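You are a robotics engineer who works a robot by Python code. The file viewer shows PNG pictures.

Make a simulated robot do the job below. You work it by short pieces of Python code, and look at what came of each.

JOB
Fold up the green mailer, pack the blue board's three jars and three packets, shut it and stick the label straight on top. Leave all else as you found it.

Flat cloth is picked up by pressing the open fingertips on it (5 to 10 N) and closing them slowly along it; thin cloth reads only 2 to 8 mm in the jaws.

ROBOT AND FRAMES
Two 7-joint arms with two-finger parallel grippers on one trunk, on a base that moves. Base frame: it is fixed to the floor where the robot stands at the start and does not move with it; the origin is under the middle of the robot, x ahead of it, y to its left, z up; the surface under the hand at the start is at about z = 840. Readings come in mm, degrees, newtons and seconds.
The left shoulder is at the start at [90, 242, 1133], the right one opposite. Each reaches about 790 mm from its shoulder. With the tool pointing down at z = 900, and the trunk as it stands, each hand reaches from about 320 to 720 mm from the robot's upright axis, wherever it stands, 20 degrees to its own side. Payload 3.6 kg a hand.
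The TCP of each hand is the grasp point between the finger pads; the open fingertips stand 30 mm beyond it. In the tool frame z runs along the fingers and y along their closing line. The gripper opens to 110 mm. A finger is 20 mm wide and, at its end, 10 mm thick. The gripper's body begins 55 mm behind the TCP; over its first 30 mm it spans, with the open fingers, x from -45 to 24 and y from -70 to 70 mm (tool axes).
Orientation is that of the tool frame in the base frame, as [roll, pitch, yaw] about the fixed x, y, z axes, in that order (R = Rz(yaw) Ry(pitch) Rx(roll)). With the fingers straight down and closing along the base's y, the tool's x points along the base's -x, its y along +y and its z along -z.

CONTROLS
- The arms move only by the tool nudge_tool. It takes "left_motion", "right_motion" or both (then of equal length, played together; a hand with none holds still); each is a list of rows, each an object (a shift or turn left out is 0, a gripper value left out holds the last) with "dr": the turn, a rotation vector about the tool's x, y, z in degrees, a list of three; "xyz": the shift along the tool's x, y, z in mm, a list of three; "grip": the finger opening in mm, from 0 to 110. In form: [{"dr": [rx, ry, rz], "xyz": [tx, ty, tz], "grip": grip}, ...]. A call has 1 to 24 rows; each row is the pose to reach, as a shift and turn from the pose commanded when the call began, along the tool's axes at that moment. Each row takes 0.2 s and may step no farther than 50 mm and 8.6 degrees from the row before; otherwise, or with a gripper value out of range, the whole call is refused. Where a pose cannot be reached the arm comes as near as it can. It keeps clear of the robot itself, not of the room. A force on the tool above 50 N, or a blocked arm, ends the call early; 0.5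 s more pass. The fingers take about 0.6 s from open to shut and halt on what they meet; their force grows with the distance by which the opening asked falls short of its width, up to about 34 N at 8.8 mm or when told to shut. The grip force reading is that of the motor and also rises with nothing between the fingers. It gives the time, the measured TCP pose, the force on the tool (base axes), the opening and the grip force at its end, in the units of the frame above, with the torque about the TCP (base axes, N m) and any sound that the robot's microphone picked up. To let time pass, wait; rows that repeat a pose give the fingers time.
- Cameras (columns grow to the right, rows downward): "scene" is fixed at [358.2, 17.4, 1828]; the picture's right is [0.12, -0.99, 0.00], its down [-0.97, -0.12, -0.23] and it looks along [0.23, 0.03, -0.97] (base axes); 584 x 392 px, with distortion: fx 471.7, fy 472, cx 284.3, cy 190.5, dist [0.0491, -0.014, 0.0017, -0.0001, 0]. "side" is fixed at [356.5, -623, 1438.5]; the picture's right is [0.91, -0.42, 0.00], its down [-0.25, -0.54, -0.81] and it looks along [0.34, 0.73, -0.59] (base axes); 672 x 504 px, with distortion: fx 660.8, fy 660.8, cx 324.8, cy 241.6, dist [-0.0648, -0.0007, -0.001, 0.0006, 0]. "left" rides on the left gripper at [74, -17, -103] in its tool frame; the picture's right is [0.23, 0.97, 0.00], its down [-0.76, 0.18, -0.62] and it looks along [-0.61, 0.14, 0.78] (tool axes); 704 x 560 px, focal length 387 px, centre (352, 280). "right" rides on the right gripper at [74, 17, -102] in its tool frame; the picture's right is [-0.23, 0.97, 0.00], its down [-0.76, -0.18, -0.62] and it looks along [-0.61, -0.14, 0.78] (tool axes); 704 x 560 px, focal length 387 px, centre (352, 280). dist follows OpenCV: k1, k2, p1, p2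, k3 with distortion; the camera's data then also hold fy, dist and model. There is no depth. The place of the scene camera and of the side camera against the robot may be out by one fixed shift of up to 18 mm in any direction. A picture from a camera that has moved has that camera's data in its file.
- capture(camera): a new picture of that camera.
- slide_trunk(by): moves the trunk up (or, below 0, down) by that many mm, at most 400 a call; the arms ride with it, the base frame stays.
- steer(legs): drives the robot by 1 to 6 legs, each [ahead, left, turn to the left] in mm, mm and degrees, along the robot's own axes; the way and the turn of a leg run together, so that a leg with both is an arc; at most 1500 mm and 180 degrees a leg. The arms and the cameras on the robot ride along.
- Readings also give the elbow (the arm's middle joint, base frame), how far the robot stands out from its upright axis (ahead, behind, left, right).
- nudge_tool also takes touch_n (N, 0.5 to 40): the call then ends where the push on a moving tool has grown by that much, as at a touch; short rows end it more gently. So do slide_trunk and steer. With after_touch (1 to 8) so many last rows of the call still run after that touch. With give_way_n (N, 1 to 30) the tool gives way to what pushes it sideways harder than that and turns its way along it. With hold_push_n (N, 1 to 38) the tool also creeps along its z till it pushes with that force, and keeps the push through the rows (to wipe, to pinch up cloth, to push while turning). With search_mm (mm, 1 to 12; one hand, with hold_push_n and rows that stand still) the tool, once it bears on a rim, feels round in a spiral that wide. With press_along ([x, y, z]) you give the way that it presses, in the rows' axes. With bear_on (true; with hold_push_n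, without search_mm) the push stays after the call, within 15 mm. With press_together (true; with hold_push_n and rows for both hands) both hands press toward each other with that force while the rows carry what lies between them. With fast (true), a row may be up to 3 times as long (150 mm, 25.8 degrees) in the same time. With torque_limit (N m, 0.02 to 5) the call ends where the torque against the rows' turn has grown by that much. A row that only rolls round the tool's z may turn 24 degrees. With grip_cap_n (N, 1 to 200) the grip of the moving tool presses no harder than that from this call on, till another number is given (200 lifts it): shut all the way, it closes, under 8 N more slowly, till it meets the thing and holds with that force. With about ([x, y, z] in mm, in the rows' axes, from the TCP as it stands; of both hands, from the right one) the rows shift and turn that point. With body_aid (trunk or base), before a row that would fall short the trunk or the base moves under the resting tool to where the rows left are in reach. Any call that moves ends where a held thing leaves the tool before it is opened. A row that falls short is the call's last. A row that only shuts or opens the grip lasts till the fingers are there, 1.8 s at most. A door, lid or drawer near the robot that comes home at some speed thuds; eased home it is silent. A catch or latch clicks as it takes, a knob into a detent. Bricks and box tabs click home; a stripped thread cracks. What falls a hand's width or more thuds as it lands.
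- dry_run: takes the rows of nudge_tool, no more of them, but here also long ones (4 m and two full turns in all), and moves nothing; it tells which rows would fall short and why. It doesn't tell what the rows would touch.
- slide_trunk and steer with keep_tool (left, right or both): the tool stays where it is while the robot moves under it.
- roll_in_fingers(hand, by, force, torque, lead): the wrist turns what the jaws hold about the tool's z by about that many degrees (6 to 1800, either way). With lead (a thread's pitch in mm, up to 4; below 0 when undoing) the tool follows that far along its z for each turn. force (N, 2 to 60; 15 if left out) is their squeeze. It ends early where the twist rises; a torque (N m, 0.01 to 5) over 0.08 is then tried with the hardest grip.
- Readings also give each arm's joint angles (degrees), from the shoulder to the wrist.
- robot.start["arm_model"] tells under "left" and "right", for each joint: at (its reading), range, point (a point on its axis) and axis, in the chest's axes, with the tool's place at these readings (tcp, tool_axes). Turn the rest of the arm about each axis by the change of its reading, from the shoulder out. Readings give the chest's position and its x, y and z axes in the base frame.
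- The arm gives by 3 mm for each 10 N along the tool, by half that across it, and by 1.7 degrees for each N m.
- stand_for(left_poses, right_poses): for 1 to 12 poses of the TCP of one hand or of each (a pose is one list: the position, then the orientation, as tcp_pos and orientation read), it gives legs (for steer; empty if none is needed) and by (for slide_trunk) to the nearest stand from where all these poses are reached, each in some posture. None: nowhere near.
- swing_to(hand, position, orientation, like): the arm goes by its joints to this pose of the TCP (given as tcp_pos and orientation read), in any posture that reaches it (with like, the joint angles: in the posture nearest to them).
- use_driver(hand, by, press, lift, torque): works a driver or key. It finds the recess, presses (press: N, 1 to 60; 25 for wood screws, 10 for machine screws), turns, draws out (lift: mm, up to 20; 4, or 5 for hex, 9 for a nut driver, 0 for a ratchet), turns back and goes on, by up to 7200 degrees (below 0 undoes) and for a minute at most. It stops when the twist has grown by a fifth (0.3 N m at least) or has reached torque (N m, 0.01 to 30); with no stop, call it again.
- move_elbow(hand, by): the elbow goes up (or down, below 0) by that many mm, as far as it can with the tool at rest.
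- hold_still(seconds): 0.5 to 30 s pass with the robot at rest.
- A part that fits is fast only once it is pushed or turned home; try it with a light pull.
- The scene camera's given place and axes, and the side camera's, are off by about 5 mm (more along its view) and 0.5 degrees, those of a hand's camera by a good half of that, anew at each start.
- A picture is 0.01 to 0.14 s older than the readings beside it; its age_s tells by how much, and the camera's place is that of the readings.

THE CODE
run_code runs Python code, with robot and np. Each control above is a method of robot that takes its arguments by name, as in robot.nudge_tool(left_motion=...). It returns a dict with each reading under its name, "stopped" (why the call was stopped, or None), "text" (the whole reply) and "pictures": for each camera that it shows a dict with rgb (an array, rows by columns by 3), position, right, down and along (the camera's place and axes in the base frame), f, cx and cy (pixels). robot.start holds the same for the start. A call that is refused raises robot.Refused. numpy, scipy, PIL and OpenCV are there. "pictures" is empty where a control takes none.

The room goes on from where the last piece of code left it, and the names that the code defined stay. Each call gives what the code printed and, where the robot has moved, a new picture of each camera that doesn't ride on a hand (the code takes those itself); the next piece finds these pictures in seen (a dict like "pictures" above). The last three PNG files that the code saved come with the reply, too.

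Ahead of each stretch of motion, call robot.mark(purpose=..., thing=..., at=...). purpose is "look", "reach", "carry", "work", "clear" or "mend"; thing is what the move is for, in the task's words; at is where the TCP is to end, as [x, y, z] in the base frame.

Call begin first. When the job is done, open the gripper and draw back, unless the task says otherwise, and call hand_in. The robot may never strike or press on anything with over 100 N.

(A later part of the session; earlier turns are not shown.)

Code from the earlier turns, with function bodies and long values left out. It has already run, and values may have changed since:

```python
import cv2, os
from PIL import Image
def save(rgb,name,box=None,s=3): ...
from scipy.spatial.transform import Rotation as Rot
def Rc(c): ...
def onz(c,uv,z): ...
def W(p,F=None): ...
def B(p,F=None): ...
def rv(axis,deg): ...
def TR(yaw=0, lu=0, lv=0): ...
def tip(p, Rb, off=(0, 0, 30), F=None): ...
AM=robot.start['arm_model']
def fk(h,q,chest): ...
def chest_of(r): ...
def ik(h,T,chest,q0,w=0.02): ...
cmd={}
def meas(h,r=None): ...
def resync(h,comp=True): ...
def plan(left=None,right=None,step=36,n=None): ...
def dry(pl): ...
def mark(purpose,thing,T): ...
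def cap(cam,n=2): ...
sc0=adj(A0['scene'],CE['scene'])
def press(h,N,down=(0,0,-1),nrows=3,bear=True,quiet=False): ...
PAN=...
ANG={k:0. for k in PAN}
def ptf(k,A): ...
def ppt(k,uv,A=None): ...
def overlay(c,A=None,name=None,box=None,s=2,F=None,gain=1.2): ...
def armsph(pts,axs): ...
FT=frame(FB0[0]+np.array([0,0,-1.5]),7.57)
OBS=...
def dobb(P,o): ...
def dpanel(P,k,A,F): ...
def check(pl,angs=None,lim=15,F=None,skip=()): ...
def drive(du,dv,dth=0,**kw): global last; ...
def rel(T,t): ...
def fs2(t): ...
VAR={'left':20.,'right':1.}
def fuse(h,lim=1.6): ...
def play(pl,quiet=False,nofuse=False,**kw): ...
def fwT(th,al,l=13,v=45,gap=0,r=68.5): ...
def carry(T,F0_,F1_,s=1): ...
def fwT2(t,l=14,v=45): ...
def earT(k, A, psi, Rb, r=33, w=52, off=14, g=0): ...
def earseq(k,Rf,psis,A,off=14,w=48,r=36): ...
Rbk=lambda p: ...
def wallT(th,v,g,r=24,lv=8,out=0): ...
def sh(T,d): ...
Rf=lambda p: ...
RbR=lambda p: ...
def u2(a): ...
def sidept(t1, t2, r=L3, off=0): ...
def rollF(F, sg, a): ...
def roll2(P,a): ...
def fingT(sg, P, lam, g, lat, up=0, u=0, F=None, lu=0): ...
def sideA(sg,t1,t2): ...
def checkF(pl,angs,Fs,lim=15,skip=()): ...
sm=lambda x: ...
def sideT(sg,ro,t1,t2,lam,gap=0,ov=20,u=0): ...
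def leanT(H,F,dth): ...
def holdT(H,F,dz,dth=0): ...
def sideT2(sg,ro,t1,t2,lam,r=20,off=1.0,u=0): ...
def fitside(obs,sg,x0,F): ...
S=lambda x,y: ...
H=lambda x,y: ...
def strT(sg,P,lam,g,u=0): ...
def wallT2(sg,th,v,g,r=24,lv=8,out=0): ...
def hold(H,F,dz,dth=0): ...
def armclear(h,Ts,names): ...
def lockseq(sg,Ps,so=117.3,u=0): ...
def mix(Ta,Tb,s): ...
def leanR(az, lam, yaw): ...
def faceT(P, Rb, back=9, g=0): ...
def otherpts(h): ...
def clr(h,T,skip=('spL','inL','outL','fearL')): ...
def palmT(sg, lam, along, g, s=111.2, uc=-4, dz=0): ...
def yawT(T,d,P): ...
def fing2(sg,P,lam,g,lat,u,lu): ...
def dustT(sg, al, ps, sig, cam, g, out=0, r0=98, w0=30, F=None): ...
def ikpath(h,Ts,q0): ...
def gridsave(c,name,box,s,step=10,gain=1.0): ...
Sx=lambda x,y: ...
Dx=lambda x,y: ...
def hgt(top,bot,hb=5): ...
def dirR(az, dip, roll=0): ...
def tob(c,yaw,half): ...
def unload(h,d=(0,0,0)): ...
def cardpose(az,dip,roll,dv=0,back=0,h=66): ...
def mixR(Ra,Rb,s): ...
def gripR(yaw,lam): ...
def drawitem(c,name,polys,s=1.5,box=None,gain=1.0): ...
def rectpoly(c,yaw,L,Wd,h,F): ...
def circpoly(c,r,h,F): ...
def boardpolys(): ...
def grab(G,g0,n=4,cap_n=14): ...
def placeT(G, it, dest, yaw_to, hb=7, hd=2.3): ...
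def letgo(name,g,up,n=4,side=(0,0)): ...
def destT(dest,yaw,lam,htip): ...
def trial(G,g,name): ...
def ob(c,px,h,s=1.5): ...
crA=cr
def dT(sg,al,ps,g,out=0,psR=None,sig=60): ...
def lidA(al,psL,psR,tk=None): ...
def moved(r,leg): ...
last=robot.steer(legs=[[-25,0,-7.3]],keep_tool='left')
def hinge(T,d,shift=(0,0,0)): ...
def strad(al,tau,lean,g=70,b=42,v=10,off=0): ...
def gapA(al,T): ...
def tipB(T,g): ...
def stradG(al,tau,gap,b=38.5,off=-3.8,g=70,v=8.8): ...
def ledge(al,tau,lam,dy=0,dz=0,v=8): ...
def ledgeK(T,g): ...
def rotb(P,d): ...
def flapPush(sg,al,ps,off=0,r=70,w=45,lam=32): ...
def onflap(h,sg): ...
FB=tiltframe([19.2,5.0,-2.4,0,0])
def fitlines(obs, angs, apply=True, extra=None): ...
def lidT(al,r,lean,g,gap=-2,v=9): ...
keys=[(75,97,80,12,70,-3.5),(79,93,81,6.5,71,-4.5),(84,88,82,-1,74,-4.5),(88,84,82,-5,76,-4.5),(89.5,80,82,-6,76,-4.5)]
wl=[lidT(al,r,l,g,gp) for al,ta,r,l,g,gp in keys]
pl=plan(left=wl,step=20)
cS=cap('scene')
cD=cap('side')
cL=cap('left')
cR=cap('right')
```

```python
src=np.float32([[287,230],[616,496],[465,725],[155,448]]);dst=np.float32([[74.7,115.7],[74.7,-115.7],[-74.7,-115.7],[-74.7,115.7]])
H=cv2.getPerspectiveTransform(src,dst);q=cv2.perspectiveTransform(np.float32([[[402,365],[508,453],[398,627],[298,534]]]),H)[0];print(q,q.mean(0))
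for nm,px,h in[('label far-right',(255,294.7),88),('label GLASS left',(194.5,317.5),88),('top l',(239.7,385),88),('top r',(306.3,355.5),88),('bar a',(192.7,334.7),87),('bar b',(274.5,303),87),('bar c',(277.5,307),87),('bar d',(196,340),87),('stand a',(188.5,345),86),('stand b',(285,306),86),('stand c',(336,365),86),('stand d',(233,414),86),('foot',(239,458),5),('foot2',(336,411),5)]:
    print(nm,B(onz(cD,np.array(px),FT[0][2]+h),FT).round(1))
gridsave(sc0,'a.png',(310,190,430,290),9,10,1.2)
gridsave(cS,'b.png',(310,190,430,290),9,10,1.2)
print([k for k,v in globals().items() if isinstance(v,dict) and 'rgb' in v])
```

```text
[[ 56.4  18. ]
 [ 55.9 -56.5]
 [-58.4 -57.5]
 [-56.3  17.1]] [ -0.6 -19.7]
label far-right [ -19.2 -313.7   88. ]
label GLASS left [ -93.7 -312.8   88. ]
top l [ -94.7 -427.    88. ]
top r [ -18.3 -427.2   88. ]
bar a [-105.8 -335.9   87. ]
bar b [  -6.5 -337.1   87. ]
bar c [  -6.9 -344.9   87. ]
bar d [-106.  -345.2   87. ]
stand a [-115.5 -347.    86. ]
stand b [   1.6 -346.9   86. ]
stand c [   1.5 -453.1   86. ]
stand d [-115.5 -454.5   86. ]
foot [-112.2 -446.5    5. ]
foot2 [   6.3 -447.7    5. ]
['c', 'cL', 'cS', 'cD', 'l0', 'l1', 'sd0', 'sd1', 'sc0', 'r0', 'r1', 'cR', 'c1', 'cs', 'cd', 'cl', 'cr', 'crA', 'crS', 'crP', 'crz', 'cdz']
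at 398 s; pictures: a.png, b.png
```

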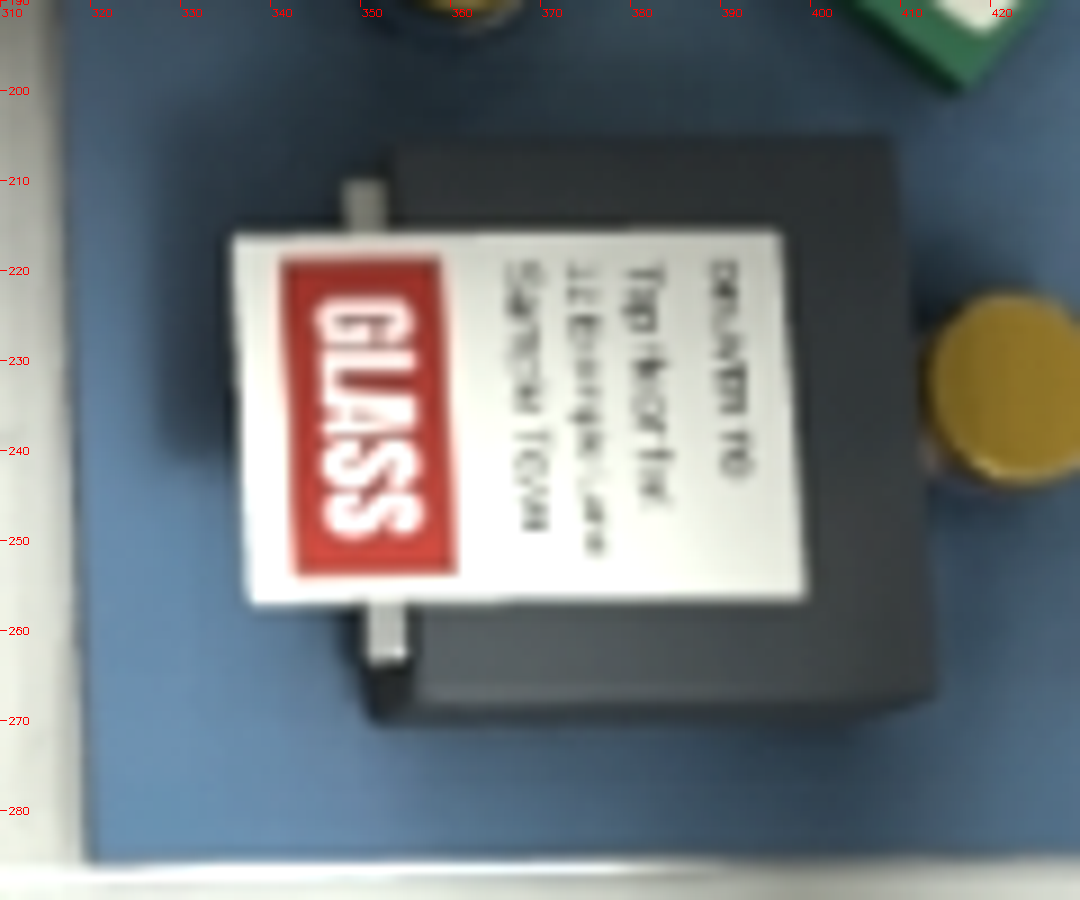

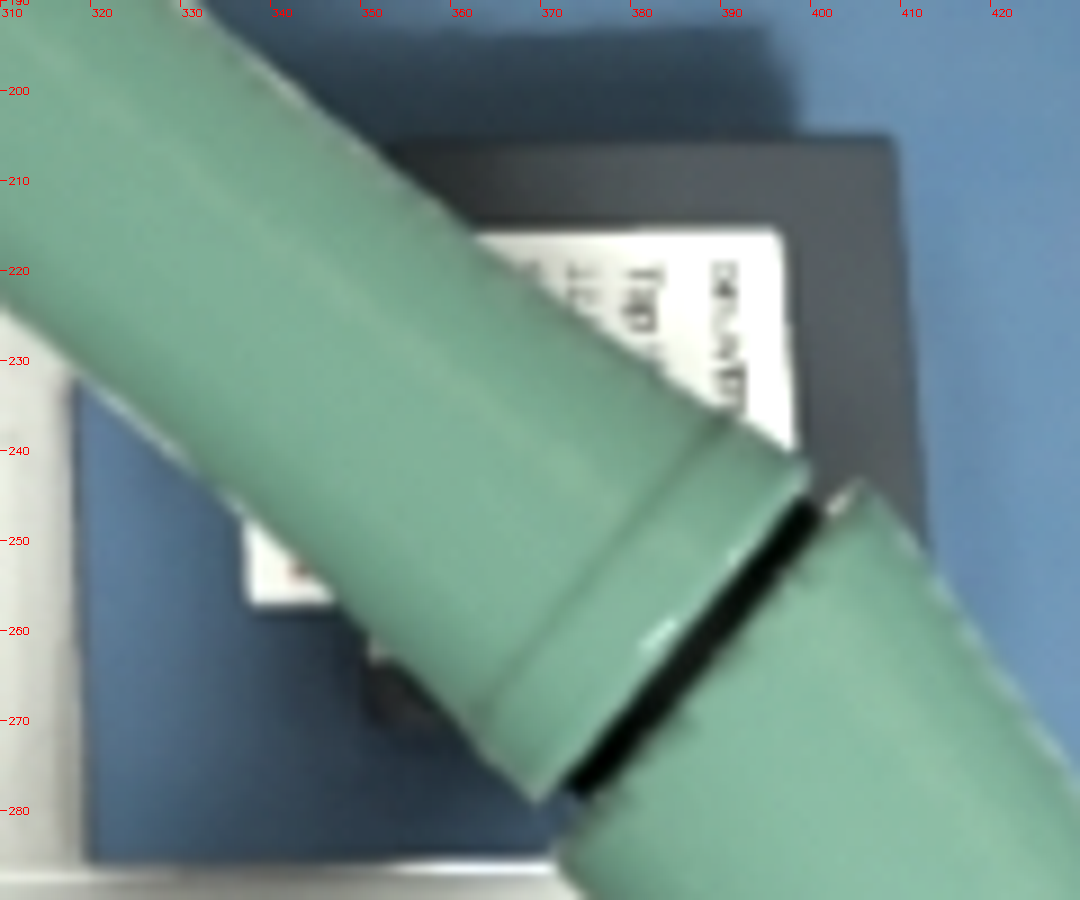

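```python
rgR=np.array(AM['right']['range']);rgL=np.array(AM['left']['range']);print(rgR.tolist())
p,R,pts,axs=fk('right',last['right_joint angles'],chest_of(last));print('wrist in tool',R.T@(pts[5]-p),R.T@(pts[6]-p))
def marg(h,q): rg=np.array(AM[h]['range']);return np.minimum(q-rg[:,0],rg[:,1]-q)
def follow(h,Ts,q,ch,n=5):
    out=[]
    for a,b in zip(Ts,Ts[1:]):
        for s in np.linspace(0,1,n+1)[1:]:
            T=mix((*a[:2],0),(*b[:2],0),s);q,e=ik(h,T,ch,q,w=0.15)
        out.append((q,e))
    return out
LC=np.array([8.7,-20.])
def graspT(az,roll,d=(0,0,0)): return tip(np.array([-56.5,-325,88.])+d,dirR(az,0,roll),F=FT)
def placeT(az,roll,tilt=9,h=85): return tip((LC[0]-45,LC[1],h),rv([0,1,0],tilt)@dirR(az+90,0,roll))
import time;t0=time.time()
for du,dv in[(0,0),(-80,0),(-140,0),(-140,-80),(-100,80)]:
    ch=chest_of(moved(last,[du,dv,0]))
    for az in(-25,-45,-60):
        for roll in(90,-90):
            Ts=[cmd['right'],tip((-40,-200,200),dirR(az+20,45,roll*.5+(0)),F=FT),graspT(az,roll,(-25,35,0)),graspT(az,roll),graspT(az,roll,(0,0,50)),placeT(az,roll)]
            o=follow('right',Ts,np.array(last['right_joint angles']),ch,3)
            print(du,dv,az,roll,'grasp',o[2][0].round().astype(int),int(o[2][1]),'place',o[4][0].round().astype(int),int(o[4][1]),'m',int(min(marg('right',x[0]).min() for x in o[1:])))
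print(time.time()-t0)
```

```text
[[-66.0, 170.0], [-23.0, 147.0], [-147.0, 147.0], [2.0, 144.0], [-164.0, 164.0], [-164.0, 164.0], [-172.0, 172.0]]
wrist in tool [  -0.1   -0.  -190. ] [  -0.1   -0.  -135. ]
0 0 -25 90 grasp [  76   57 -109  133   22 -141   73] 0 place [ 112   30 -142  108  -62  -52   98] 1 m 4
0 0 -25 -90 grasp [  85   55 -120  133   31 -148  -96] 0 place [ 114   28 -145  108  -60  -56  -80] 1 m 2
0 0 -45 90 grasp [ 116   23 -145  124  107 -162  138] 31 place [ 115   21 -145  120  -16  -75   80] 0 m 2
0 0 -45 -90 grasp [ 116   23 -145  124  107 -162  -42] 31 place [ 115   21 -145  120  -16  -75 -100] 0 m 2
0 0 -60 90 grasp [ 116   13 -145  113  130 -162  146] 23 place [ 118    8 -145  123   16  -99   87] 1 m 2
0 0 -60 -90 grasp [ 116   13 -145  113  130 -162  -34] 23 place [ 118    8 -145  123   16  -98  -93] 1 m 2
-80 0 -25 90 grasp [  79   52 -103  119   16 -121   61] 0 place [ 108   26 -137   88  -78  -46  117] 1 m 10
-80 0 -25 -90 grasp [  99   46 -129  119   33 -130  -98] 0 place [ 112   21 -145   88  -70  -54  -60] 1 m 2
-80 0 -45 90 grasp [ 109   24 -140  108   90 -157  122] 0 place [ 115   18 -145  103  -25  -62   88] 0 m 2
-80 0 -45 -90 grasp [ 109   24 -140  108   90 -157  -58] 0 place [ 115   18 -145  102  -25  -62  -92] 0 m 2
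-80 0 -60 90 grasp [ 109   15 -141   95  115 -162  131] 0 place [ 117    9 -145  107    6  -78   83] 0 m 2
-80 0 -60 -90 grasp [ 109   15 -141   95  115 -162  -49] 0 place [ 117    9 -145  107    6  -78  -97] 0 m 2
-140 0 -25 90 grasp [  79   48  -98  106   12 -108   53] 0 place [ 105   19 -138   70  -86  -49  136] 2 m 9
-140 0 -25 -90 grasp [  98   42 -124  106   26 -115 -108] 0 place [ 107   15 -145   69  -79  -55  -43] 1 m 2
-140 0 -45 90 grasp [  92   31 -114   94   55 -141   85] 0 place [ 113   15 -144   87  -34  -52   96] 1 m 2
-140 0 -45 -90 grasp [ 106   22 -136   94   71 -136  -82] 0 place [ 113   14 -145   87  -34  -53  -83] 1 m 2
-140 0 -60 90 grasp [ 108    9 -143   79   94 -136  103] 0 place [ 115    8 -145   93   -1  -65   83] 0 m 2
-140 0 -60 -90 grasp [ 106   11 -140   79   93 -139  -77] 0 place [ 115    8 -145   93   -1  -65  -97] 0 m 2
-140 -80 -25 90 grasp [  84   34 -105  103   26 -123   63] 0 place [ 106    5 -144   64  -70  -50  132] 2 m 2
-140 -80 -25 -90 grasp [ 103   26 -131  103   47 -128  -94] 0 place [ 106    4 -145   64  -70  -51  -47] 1 m 2
-140 -80 -45 90 grasp [ 111    3 -145   88   88 -133  104] 0 place [ 112    1 -145   80  -22  -53   95] 1 m 2
-140 -80 -45 -90 grasp [ 110    5 -143   88   88 -135  -76] 0 place [ 112    1 -145   80  -22  -53  -85] 1 m 2
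-140 -80 -60 90 grasp [ 106   -3 -143   70  105 -139  103] 0 place [ 114   -6 -145   84    9  -64   82] 0 m 2
-140 -80 -60 -90 grasp [ 106   -2 -142   70  104 -140  -76] 0 place [ 114   -6 -145   84    9  -64  -98] 0 m 2
-100 80 -25 90 grasp [ 74  63 -96 114   2 -99  52] 0 place [ 105   36 -133   83  -99  -47  134] 2 m 13
-100 80 -25 -90 grasp [  91   61 -117  114    9 -104 -118] 0 place [ 110   31 -144   83  -88  -55  -46] 1 m 3
-100 80 -45 90 grasp [  86   49 -107  106   39 -135   76] 0 place [ 109   36 -136  100  -47  -45   85] 1 m 11
-100 80 -45 -90 grasp [ 102   43 -130  106   54 -137  -89] 0 place [ 115   31 -145  100  -44  -53  -87] 1 m 2
-100 80 -60 90 grasp [ 109   26 -142   94   88 -143  110] 0 place [ 116   25 -145  107  -11  -68   79] 0 m 2
-100 80 -60 -90 grasp [ 109   26 -142   94   88 -144  -70] 0 place [ 116   25 -145  107  -11  -68 -101] 0 m 2
10.258047580718994
at 398 s; pictures: none, as the robot has not moved
```

```python
OBS['stand']=(W((-57,-400.5,45),FT),FT[1],np.array([59.5,54.5,42.]));OBS['bar']=(W((-56.5,-341,85.5),FT),FT[1],np.array([50,5.,2]))
OBS['label']=(W((-56.5,-370,88),FT),FT[1],np.array([38,57.5,.5]))
def g0(roll,d=(0,0,0),az=0): return tip(np.array([-72,-320,88.])+d,dirR(az,0,roll),F=FT)
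def p0(roll,az=0,tilt=11,h=91): return tip((LC[0]-50,-35,h),rv([0,1,0],tilt)@dirR(az+90,0,roll))
for du,dv in[(0,0),(-60,0),(-100,0)]:
    ch=chest_of(moved(last,[du,dv,0]))
    for roll in(90,-90):
        Ts=[cmd['right'],tip((-60,-220,200),dirR(40,45,roll*.5),F=FT),g0(roll,(-40,0,0)),g0(roll),g0(roll,(0,10,60)),tip((-50,-150,160),dirR(50,0,roll),F=FT),p0(roll)]
        o=follow('right',Ts,np.array(last['right_joint angles']),ch,3)
        print(du,dv,roll)
        for q,e in o:
            _,_,pts,axs=fk('right',q,ch);A=armsph(pts,axs);print('   ',q.round().astype(int),int(e),'elbow',B(pts[3],FT).round(),'stand',int((dobb(A[0],OBS['stand'])-A[1]).min()),'table',int((dobb(A[0],OBS['table'])-A[1]).min()))
print(robot.stand_for(right_poses=[list(map(float,np.r_[T[0],Rot.from_matrix(T[1]).as_euler('xyz',degrees=True)])) for T in (g0(90,(-40,0,0)),g0(90),p0(90))])['text'])
```

```text
0 0 90
    [106  73 -80 130 105 -68 -96] 0 elbow [-355. -542.  298.] stand 193 table 272
    [  65   82 -109  142  -31  -90   53] 1 elbow [-418. -556.  232.] stand 117 table 102
    [  69   78 -106  137  -26  -86   51] 0 elbow [-398. -551.  227.] stand 79 table 74
    [  74   81 -102  142  -21  -82   45] 16 elbow [-404. -555.  242.] stand 79 table 106
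    [ 83  73 -96 129 -69 -20  61] 1 elbow [-357. -541.  242.] stand 44 table 103
    [ 102   34 -128   86 -121  -59  154] 0 elbow [-200. -407.  267.] stand 21 table 23
0 0 -90
    [ 139   72 -117  129  105  -55  169] 1 elbow [-367. -540.  346.] stand 193 table 272
    [ 130  122 -145  142  -11  -19  170] 77 elbow [-591. -526.  189.] stand 124 table 137
    [ 133  113 -145  142    0  -29  170] 84 elbow [-550. -545.  205.] stand 106 table 135
    [ 140  111 -145  142    3  -29  170] 70 elbow [-532. -549.  202.] stand 107 table 153
    [ 44  69 -51 129 -12  -4 170] 4 elbow [-382. -534.  179.] stand 54 table 100
    [ 67  40 -74  86 -29  50 165] 0 elbow [-253. -429.  146.] stand -17 table 21
-60 0 90
    [ 103   65  -78  116  105  -68 -102] 0 elbow [-375. -523.  294.] stand 193 table 272
    [ 46  76 -78 134 -27 -77  43] 0 elbow [-468. -548.  204.] stand 118 table 104
    [ 50  72 -77 128 -25 -72  41] 0 elbow [-448. -540.  192.] stand 79 table 74
    [ 56  75 -73 136 -12 -73  32] 0 elbow [-448. -545.  212.] stand 95 table 123
    [ 55  62 -57 116 -43   2  19] 1 elbow [-404. -515.  171.] stand 46 table 95
    [ 66  29 -62  67 -46  65 -12] 0 elbow [-290. -377.  128.] stand 0 table 21
-60 0 -90
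    [ 156   54 -145  116  118  -33  149] 2 elbow [-398. -494.  429.] stand 193 table 273
    [ -9  43  -6 135 -25 -41 170] 1 elbow [-581. -462.   55.] stand 118 table 104
    [  1  43 -11 128 -21 -40 168] 0 elbow [-543. -459.   48.] stand 79 table 74
    [  8  48 -12 136  -6 -53 165] 0 elbow [-513. -478.   67.] stand 95 table 123
    [ 55  62 -58 116   1   2 156] 1 elbow [-403. -516.  172.] stand 54 table 97
    [ 77  32 -85  66 -21  62 156] 0 elbow [-273. -389.  172.] stand 3 table 23
-100 0 90
    [ 102   60  -77  107  106  -68 -107] 0 elbow [-390. -507.  291.] stand 193 table 272
    [ 22  66 -44 128 -27 -62  26] 0 elbow [-522. -530.  146.] stand 118 table 104
    [ 29  62 -45 121 -25 -56  22] 0 elbow [-500. -517.  131.] stand 79 table 74
    [ 36  64 -44 128 -10 -62  14] 0 elbow [-487. -523.  151.] stand 95 table 123
    [ 61  57 -61 107 -23   6  -2] 0 elbow [-417. -500.  170.] stand 50 table 94
    [ 75  22 -74  49 -36  74 -22] 1 elbow [-299. -344.  159.] stand 19 table 23
-100 0 -90
    [ 151   48 -145  106  130  -30  137] 2 elbow [-411. -471.  438.] stand 193 table 272
    [  2  44 -12 128 -21 -42 170] 1 elbow [-580. -464.   52.] stand 118 table 104
    [ 11  43 -16 121 -19 -40 168] 0 elbow [-544. -457.   48.] stand 79 table 74
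    [ 18  47 -17 128  -4 -52 165] 0 elbow [-517. -474.   68.] stand 95 table 123
    [ 64  58 -65 107   0   6 156] 0 elbow [-415. -502.  178.] stand 54 table 97
    [ 80  23 -87  49 -22  73 152] 1 elbow [-292. -347.  179.] stand 21 table 24
legs: []
by: 0.0
at 398 s; pictures: scene, side
```

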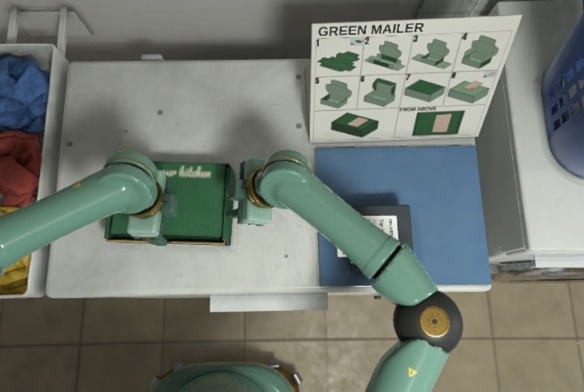

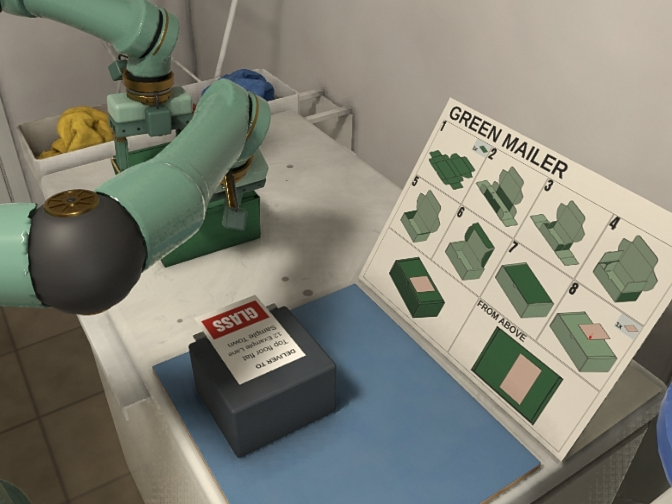

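```python
ch=chest_of(last)
for az in(-55,-65,-75,-90):
  for roll in(90,):
    Ts=[cmd['left'],tip((-60,0,150),dirR(-50,70,30),F=FT),tip((-110,-150,160),dirR(az,25,70),F=FT),graspT(az,roll,(-25,35,0)),graspT(az,roll),graspT(az,roll,(0,5,50)),tip((0,-170,150),dirR(az+45,0,roll),F=FT),placeT(az,roll)]
    o=follow('left',Ts,np.array(last['left_joint angles']),ch,4)
    print(az,roll)
    for q,e in o:
        _,_,pts,axs=fk('left',q,ch);A=armsph(pts,axs);print('   ',q.round().astype(int),int(e),'elbow',B(pts[3],FT).round(),'wrist',B(pts[5],FT).round(),'box',int(min((dpanel(A[0],k,ANG,FB)-A[1]).min() for k in PAN)),'table',int((dobb(A[0],OBS['table'])-A[1]).min()))
```

```text
-55 90
    [  94   21  -68  105  116 -114 -142] 0 elbow [-175.  321.  258.] wrist [-109.   57.  357.] box 194 table 200
    [  85   17  -82  124   46  -72 -170] 0 elbow [-177.  294.  204.] wrist [-225.   13.  253.] box 163 table 142
    [  70   -5  -96   87  -23  -46 -162] 0 elbow [-210.  178.  123.] wrist [-208. -110.   88.] box 80 table 35
    [  71  -12  -95   74  -27  -40 -159] 0 elbow [-215.  139.  133.] wrist [-183. -145.   88.] box 71 table 22
    [  78  -10  -94   81  -15  -44 -164] 0 elbow [-197.  148.  163.] wrist [-183. -140.  138.] box 81 table 70
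    [  60  -10  -78   90  -10  -96 -167] 0 elbow [-240.  151.   90.] wrist [-217. -132.  150.] box 88 table 58
    [  41  -16  -61   84  -20 -129 -159] 0 elbow [-315.  123.   36.] wrist [-201. -132.  113.] box 54 table 62
-65 90
    [  94   21  -68  105  116 -114 -142] 0 elbow [-175.  321.  258.] wrist [-109.   57.  357.] box 194 table 200
    [ 103   21  -98  121   41  -44 -170] 0 elbow [-173.  317.  291.] wrist [-195.   30.  253.] box 152 table 186
    [  69   -1  -91   85  -31  -26 -168] 0 elbow [-212.  195.  115.] wrist [-175.  -91.   89.] box 52 table 19
    [  68   -9  -87   72  -38  -18 -166] 0 elbow [-220.  154.  117.] wrist [-150. -126.   88.] box 36 table 16
    [  78   -7  -91   79  -23  -25 -168] 0 elbow [-193.  165.  160.] wrist [-149. -121.  138.] box 48 table 66
    [  64   -3  -80   97   -8  -85 -170] 0 elbow [-224.  190.   98.] wrist [-207.  -95.  150.] box 77 table 54
    [  41   -8  -65   95  -16 -123 -164] 0 elbow [-310.  161.   25.] wrist [-219.  -98.  116.] box 68 table 64
-75 90
    [  94   21  -68  105  116 -114 -142] 0 elbow [-175.  321.  258.] wrist [-109.   57.  357.] box 194 table 200
    [ 115   20 -111  116   32  -20 -170] 0 elbow [-179.  316.  347.] wrist [-162.   42.  253.] box 139 table 185
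    [  67    0  -85   81  -41   -6 -170] 1 elbow [-214.  201.  111.] wrist [-139.  -78.   89.] box 24 table 17
    [  64  -10  -77   66  -54    5 -170] 0 elbow [-229.  152.  104.] wrist [-114. -112.   88.] box 0 table 16
    [  76   -6  -87   73  -43   -5 -160] 0 elbow [-194.  170.  157.] wrist [-113. -108.  138.] box 16 table 67
    [  70    5  -85  101   -5  -74 -168] 0 elbow [-203.  228.  125.] wrist [-190.  -60.  150.] box 69 table 69
    [  45    0  -69  104   -9 -118 -165] 0 elbow [-292.  207.   29.] wrist [-230.  -61.  118.] box 78 table 67
-90 90
    [  94   21  -68  105  116 -114 -142] 0 elbow [-175.  321.  258.] wrist [-109.   57.  357.] box 194 table 200
    [  55  -17  -28  117  122 -162 -170] 124 elbow [-249.  129.   90.] wrist [-173.   35.  353.] box 132 table 64
    [  55  -21  -49  116   99 -162 -170] 286 elbow [-262.  100.   93.] wrist [-251.  -56.  337.] box 143 table 75
    [  58  -15  -56   58  -87   39 -170] 18 elbow [-248.  127.   93.] wrist [ -72. -103.  104.] box -34 table 33
    [  60  -16  -51   60  -90   44 -170] 3 elbow [-241.  123.  104.] wrist [-59. -99. 140.] box -2 table 64
    [  25  -21  -27  100 -162   42 -136] 15 elbow [-381.  108.   10.] wrist [-146.   -6.  136.] box 40 table 60
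    [  -2  -21  -19  113 -162   13 -137] 78 elbow [-513.  111.   -4.] wrist [-232.   60.   44.] box 79 table 10
at 398 s; pictures: none, as the robot has not moved
```

```python
def pinR(l,yaw=-90): return rv([0,0,1],-20)@TR(yaw,-l,0)
res=[]
for du,dv,dth in[(-80,40,-15),(-100,50,-20),(-80,80,-15),(-60,60,-20),(-110,80,-10),(-80,100,-25),(-120,60,-15)]:
    ch=chest_of(moved(last,[du,dv,dth]))
    for az in(-55,):
        roll=90
        Ts=[cmd['right'],tip((-80,-200,200),dirR(az+30,45,roll*.5),F=FT),graspT(az,roll,(-25,35,0)),graspT(az,roll),graspT(az,roll,(0,5,50)),tip((0,-170,150),dirR(az+45,0,roll),F=FT),placeT(az,roll)]
        o=follow('right',Ts,np.array(last['right_joint angles']),ch,3)
        ol=follow('left',[cmd['left'],tip((30,10,130),TR(-90,-15,10)),tip((57,-20,72),TR(-90,-25,12))],np.array(last['left_joint angles']),ch,3)
        print(du,dv,dth,az,'pre',o[1][0].round().astype(int),'grasp',o[2][0].round().astype(int),'place',o[5][0].round().astype(int),'e',int(max(x[1] for x in o)),'m',int(min(marg('right',x[0]).min() for x in o[1:])),'pin',ol[1][0].round().astype(int),int(ol[1][1]))
```

```text
-80 40 -15 -55 pre [ 108   -1 -138   89   93 -144  109] grasp [ 107    3 -138   84   81 -134   98] place [ 116   -3 -145   92  -15  -60   91] e 0 m 2 pin [ 108   23 -105   70  102  -68   -5] 0
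-100 50 -20 -55 pre [  92    3 -116   77   63 -142   85] grasp [  95    3 -121   71   57 -128   78] place [ 110   -5 -138   80  -26  -48   88] e 0 m 8 pin [ 108   29 -106   70  102  -68   -6] 0
-80 80 -15 -55 pre [  84   20 -103   91   57 -154   85] grasp [  90   20 -111   86   52 -138   79] place [ 111   10 -137   94  -25  -52   81] e 0 m 9 pin [ 108   16 -107   63  104  -67   -5] 0
-60 60 -20 -55 pre [  87   11 -108   89   66 -159   93] grasp [  93   11 -116   84   60 -141   85] place [ 113   -2 -140   92  -20  -56   86] e 1 m 4 pin [ 110   31 -107   81   98  -70    5] 0
-110 80 -10 -55 pre [  84   24 -103   90   55 -151   84] grasp [  90   24 -110   84   50 -135   77] place [ 109   16 -135   92  -27  -49   79] e 0 m 11 pin [ 105   -2 -110   34  118  -66  -25] 0
-80 100 -25 -55 pre [  86    7 -107   79   44 -134   71] grasp [  90    7 -111   72   41 -121   66] place [ 105    2 -129   81  -38  -39   82] e 0 m 17 pin [ 110   31 -108   76   99  -69    5] 0
-120 60 -15 -55 pre [  90   10 -111   79   58 -142   82] grasp [  93   11 -117   73   53 -128   75] place [ 109    4 -136   81  -28  -46   84] e 0 m 10 pin [ 106   13 -107   49  110  -66  -18] 0
at 398 s; pictures: none, as the robot has not moved
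```

```python
mark('work','press the lid home',sh(cmd['left'],(0,0,-3)))
press('left',9,bear=False)
cL=cap('left');cR=cap('right');cD=cap('side')
print(gapA(90,(*meas('left'),76)))
gridsave(cR,'a.png',(160,150,600,380),3,20,1.6)
```

```text
t 398.6 stopped: None
   left tip [-39.    9.7  70.9] z [-0.09, -0.0, -1.0] F [ 0.3 -0.2  4.3] w 76.4 gf 0.2 q [112, 8, -106, 71, 140, -100, -2] dcmd [ 0.1 -0.   1.3]
   right tip [   2.9 -116.3   65.6] z [0.01, 0.49, -0.87] F [ 1.2 -1.7 20.1] w 39.7 gf 0.0 q [101, 37, -95, 84, 132, -74, -25] dcmd [ 0.3 -1.3  5.7]
   >> left joints allow a turn about the tool's z of: [210.0, -190.0] | stops so far: 1, the hardest at 76 N
(np.float64(-3.3), np.float64(75.5))
at 399 s; pictures: scene, side, a.png
```

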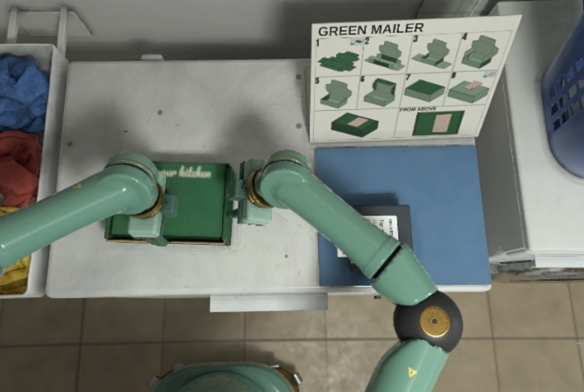

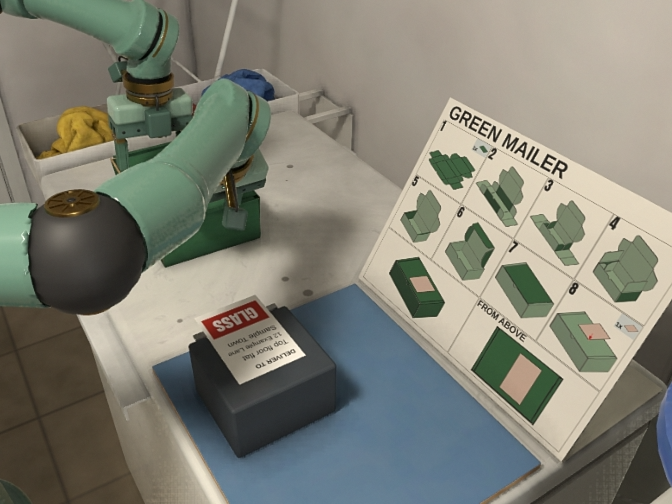

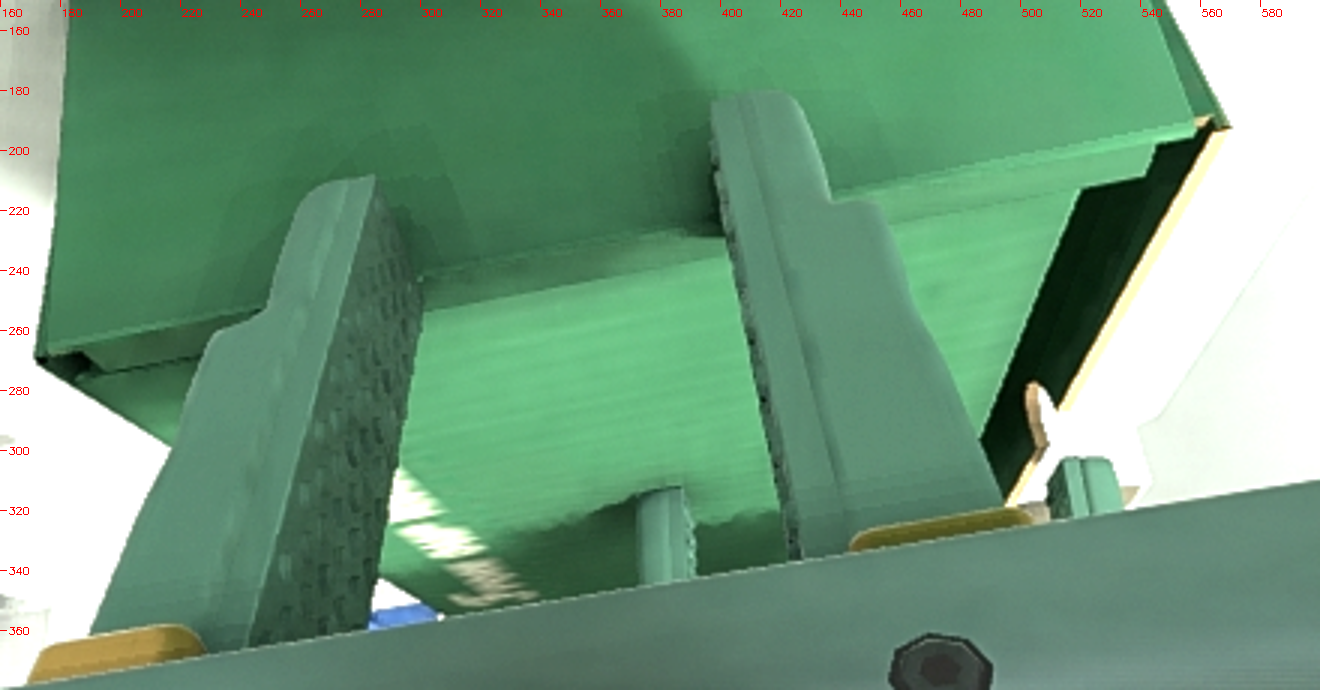

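```python
ANG.update(lidA(91.5,89,89,79))
pinR=TR(-180,-18,0)
wl=[(*sh(cmd['left'],(0,0,25)),70),(*tip((-5,12,135),TR(-130,-5,0)),52),(*tip((35,15,160),pinR),38)]
wr=[(*sh(cmd['right'],(0,-10,28)),40),(*tip((15,-160,140),mixR(gripR(90,28),dirR(0,55,90),.6)),32),(*tip((35,-190,165),dirR(0,55,90)),26)]
pl=plan(left=wl,right=wr,step=34)
check(pl);dry(pl)
r2=moved(last,[-80,100,-25]);ch=chest_of(r2)
q=ikpath('left',pl['left'],last['left_joint angles'])[0][-1]
print(follow('left',[pl['left'][-1],pl['left'][-1],tip((57,-20,70),pinR)],q,ch,2))
```

```text
CHECK n=18: left/f+/lid 9@0; right/f+/lid 5@0; right/f+/fearR 1@0; right/f+/dustR 5@0; right/f+/outR -1@0; right/f+/spR -0@0; right/f+/inR -0@0; right/f-/lid 4@0; right/f-/bearR 0@0; right/f-/dustR 4@0; right/f-/outR -0@0; right/f-/spR 0@0; right/f-/inR -0@0 {'left': [108, 11, -85, 74, 114, -109, -85], 'right': [122, 40, -106, 107, 96, -85, 9]}
DRY: every row is in reach
[(array([ 108.8,   29.7,  -86.7,   71.4,  113.8, -110.7,  -80.9]), np.float64(0.0008008592226258495)), (array([ 99.6,  21.8, -87.6,  59.5, 102.3, -98.4, -88.9]), np.float64(0.15108672034217374))]
at 399 s; pictures: scene, side
```

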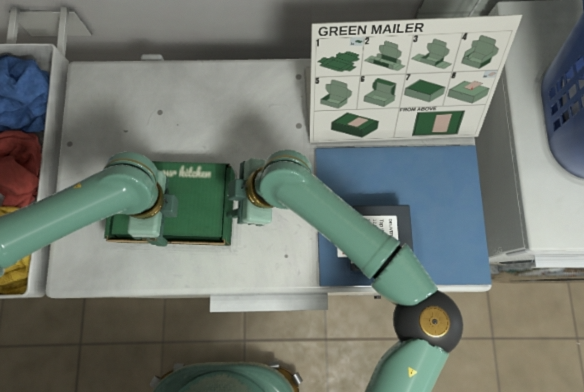

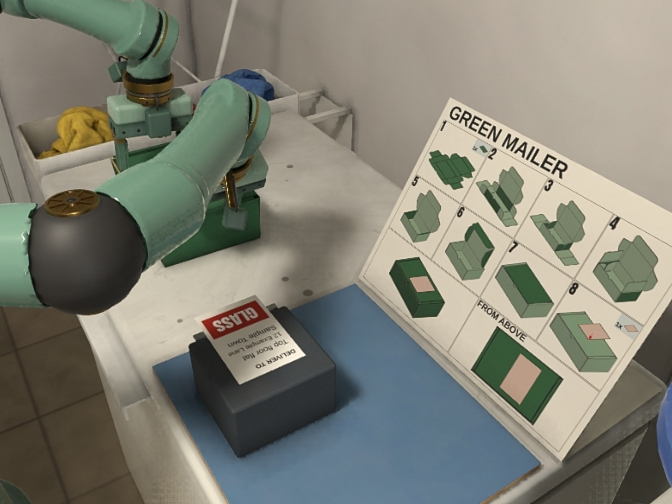

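```python
mark('clear','shut mailer',pl['left'][-1])
k=3;print([B(T[0]+T[1][:,2]*30) for T in pl['left'][:k]])
rest={h:v[k:] for h,v in pl.items()}
play({h:v[:k] for h,v in pl.items()},nofuse=True)
cL=cap('left');cR=cap('right');cD=cap('side')
Image.fromarray(np.hstack([overlay(cL,s=1.2,gain=1.3),overlay(cR,s=1.2,gain=1.4)])).save('c.png')
```

```text
[array([-39.1,   9.7,  81.5]), array([-38.8,   9.8,  97.7]), array([-36.3,  10.1, 107.8])]
t 399.7 stopped: None
   left tip [-33.3   8.8 108.2] z [-0.08, 0.01, -1.0] F [ 0.7 -0.2 -0.5] w 66.3 gf 0.0 q [114, 8, -103, 70, 143, -105, -7] dcmd [ 3.5 -1.3  0.3]
   right tip [   4.  -128.5   84.2] z [0.01, 0.46, -0.89] F [ 0.2  0.2 -0.2] w 39.8 gf 0.0 q [104, 38, -95, 86, 133, -78, -22] dcmd [ 1.4 -1.4 -6. ]
   >> left joints allow a turn about the tool's z of: [200.0, -200.0] | right joints allow a turn about the tool's z of: [220.0, -170.0] | stops so far: 1, the hardest at 76 N
at 400 s; pictures: scene, side, c.png
```

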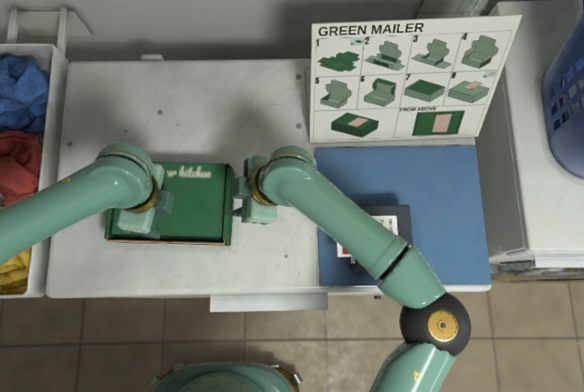

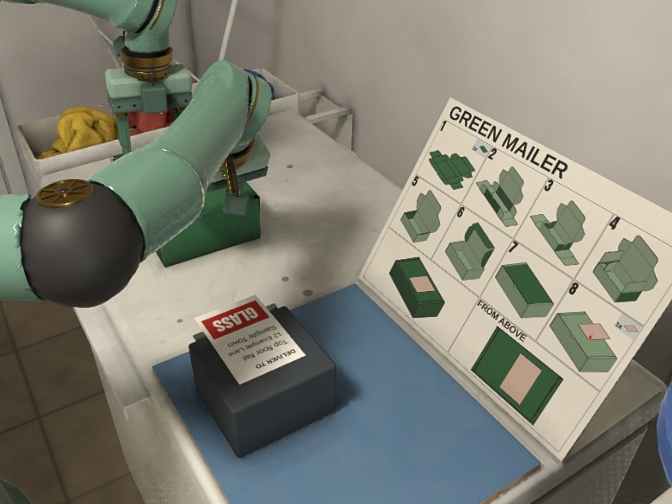

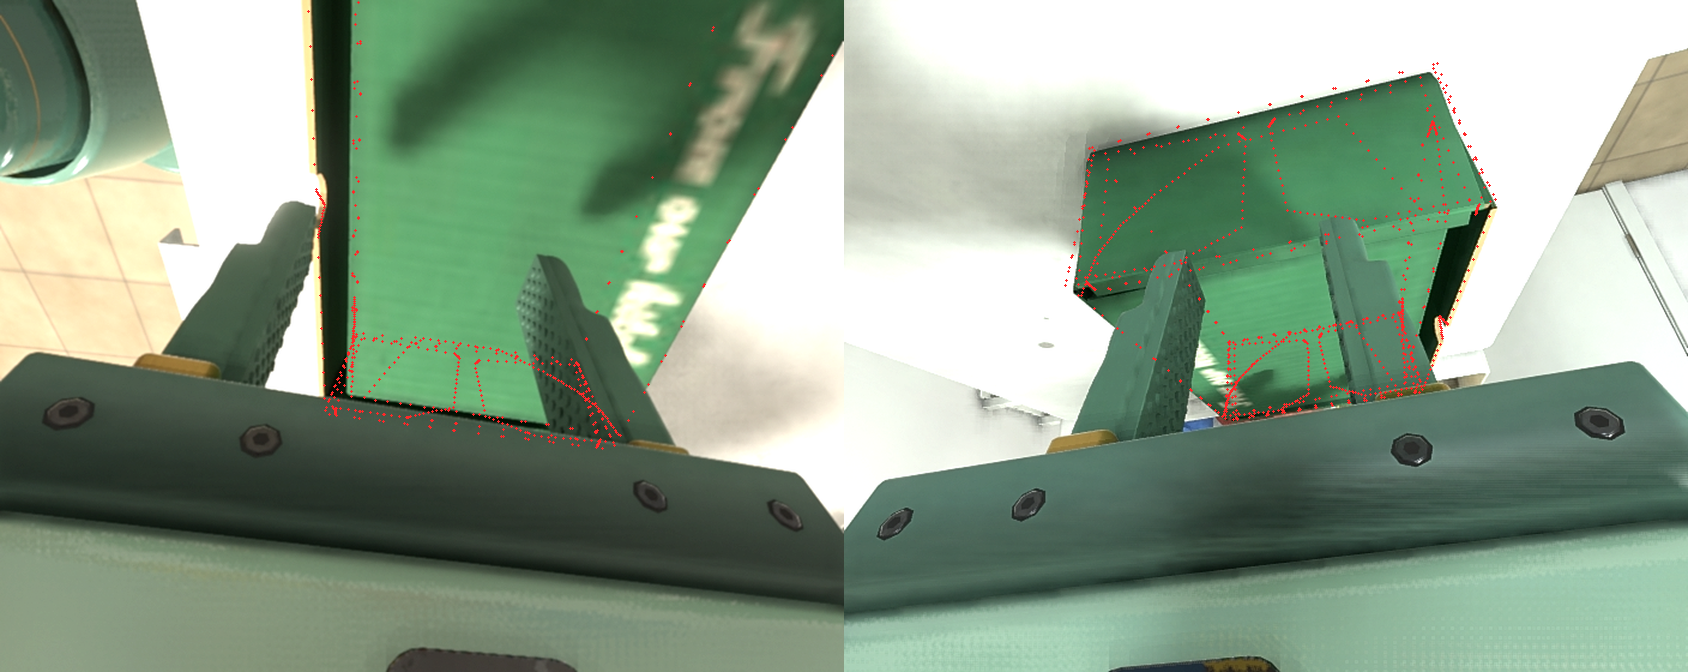

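```python
resync('right',False);VAR['right']=1.5;fuse('left')
pl=plan(left=wl[1:],right=wr[1:],step=42)
play(pl)
cL=cap('left');cR=cap('right');cD=cap('side');cS=cap('scene')
Image.fromarray(np.hstack([overlay(cL,s=1.2,gain=1.3),overlay(cR,s=1.2,gain=1.2)])).save('c.png')
```

```text
t 403.0 stopped: None
   left tip [ 34.9  15.5 156.1] z [0.31, -0.0, -0.95] F [ 0.9 -0.1 -0.2] w 37.8 gf 0.1 q [107, 11, -83, 76, 113, -111, -83] dcmd [-0.2  0.5 -3.9]
   right tip [  35.5 -190.5  164.1] z [0.57, -0.0, -0.82] F [ 0.5  0.2 -0.1] w 26.9 gf 0.2 q [123, 40, -106, 108, 96, -85, 10] dcmd [ 0.5 -0.5 -0.9]
   >> left joints allow a turn about the tool's z of: [100.0, -290.0] | right joints allow a turn about the tool's z of: [160.0, -180.0] | stops so far: 1, the hardest at 76 N
at 403 s; pictures: scene, side, c.png
```

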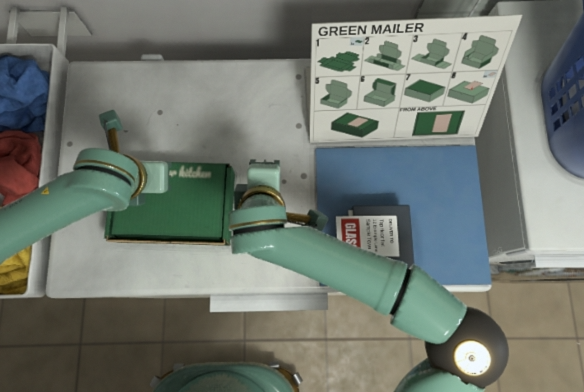

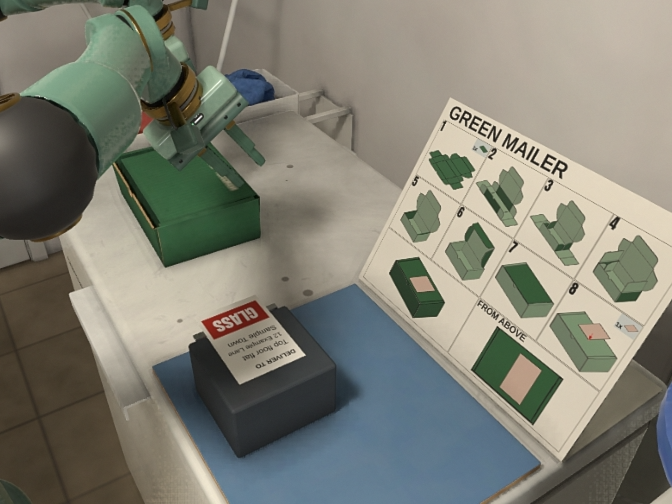

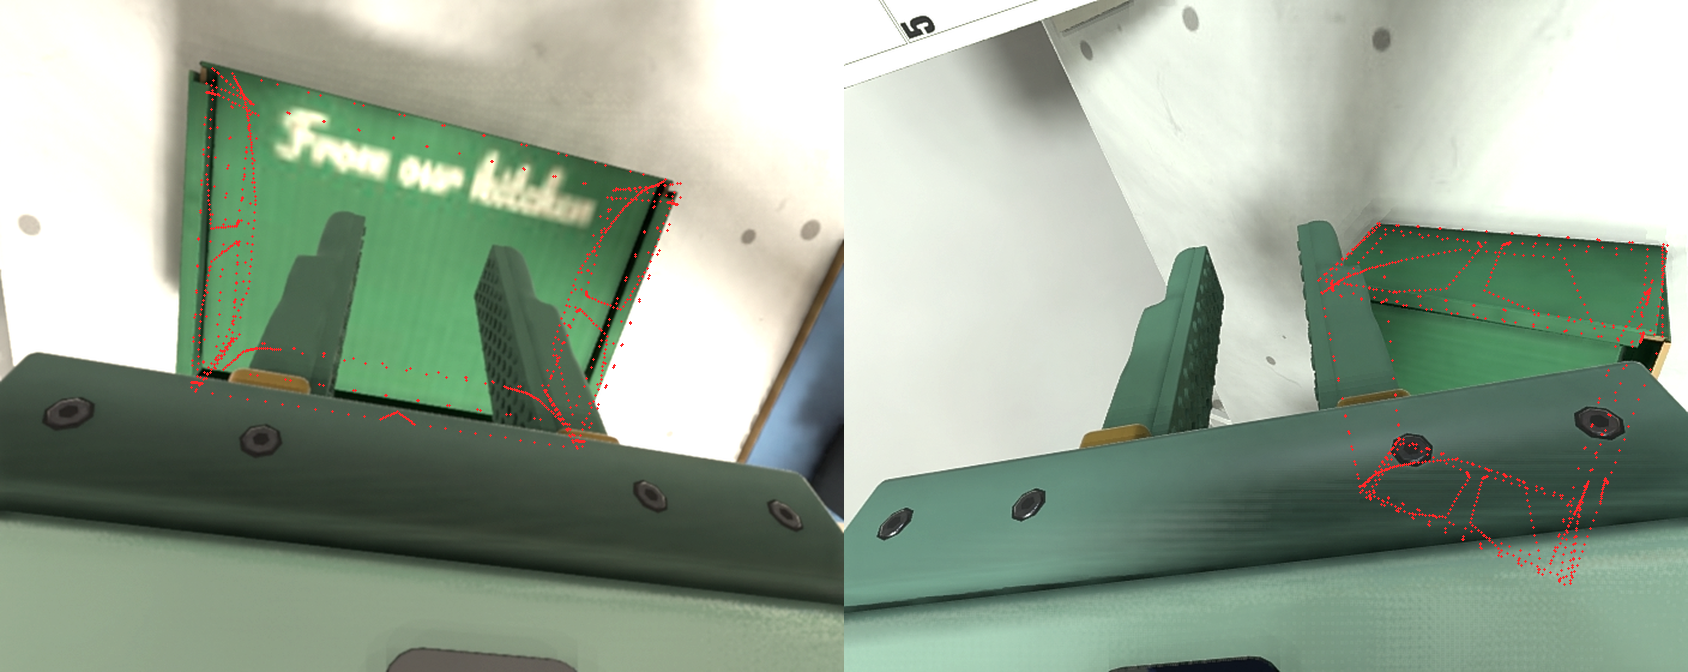

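```python
robot.mark(purpose='reach',thing='label',at=[float(x) for x in graspT(-55,90)[0]])
drive(-80,100,-25,keep_tool='left')
cL=cap('left');cR=cap('right');cD=cap('side');cS=cap('scene')
Image.fromarray(np.hstack([overlay(cL,s=1.2,gain=1.3),overlay(cR,s=1.2,gain=1.2)])).save('c.png')
```

```text
[-139.3, 249.2, -17.6] [-642.6   89.6 -851.8]
t 407.2 stopped: None
   left tip [ 33.4   8.  155.4] z [0.31, -0.0, -0.95] F [-0.9  0.4 -0. ] w 37.8 gf 0.0 q [107, 30, -85, 73, 113, -112, -79] dcmd [0. 0. 0.]
   right tip [-176.6 -344.5  165. ] z [0.52, -0.25, -0.82] F [0.5 0.1 0. ] w 26.9 gf 0.1 q [123, 40, -106, 108, 96, -85, 10] dcmd [0. 0. 0.]
   >> stops so far: 1, the hardest at 76 N
at 407 s; pictures: scene, side, c.png
```

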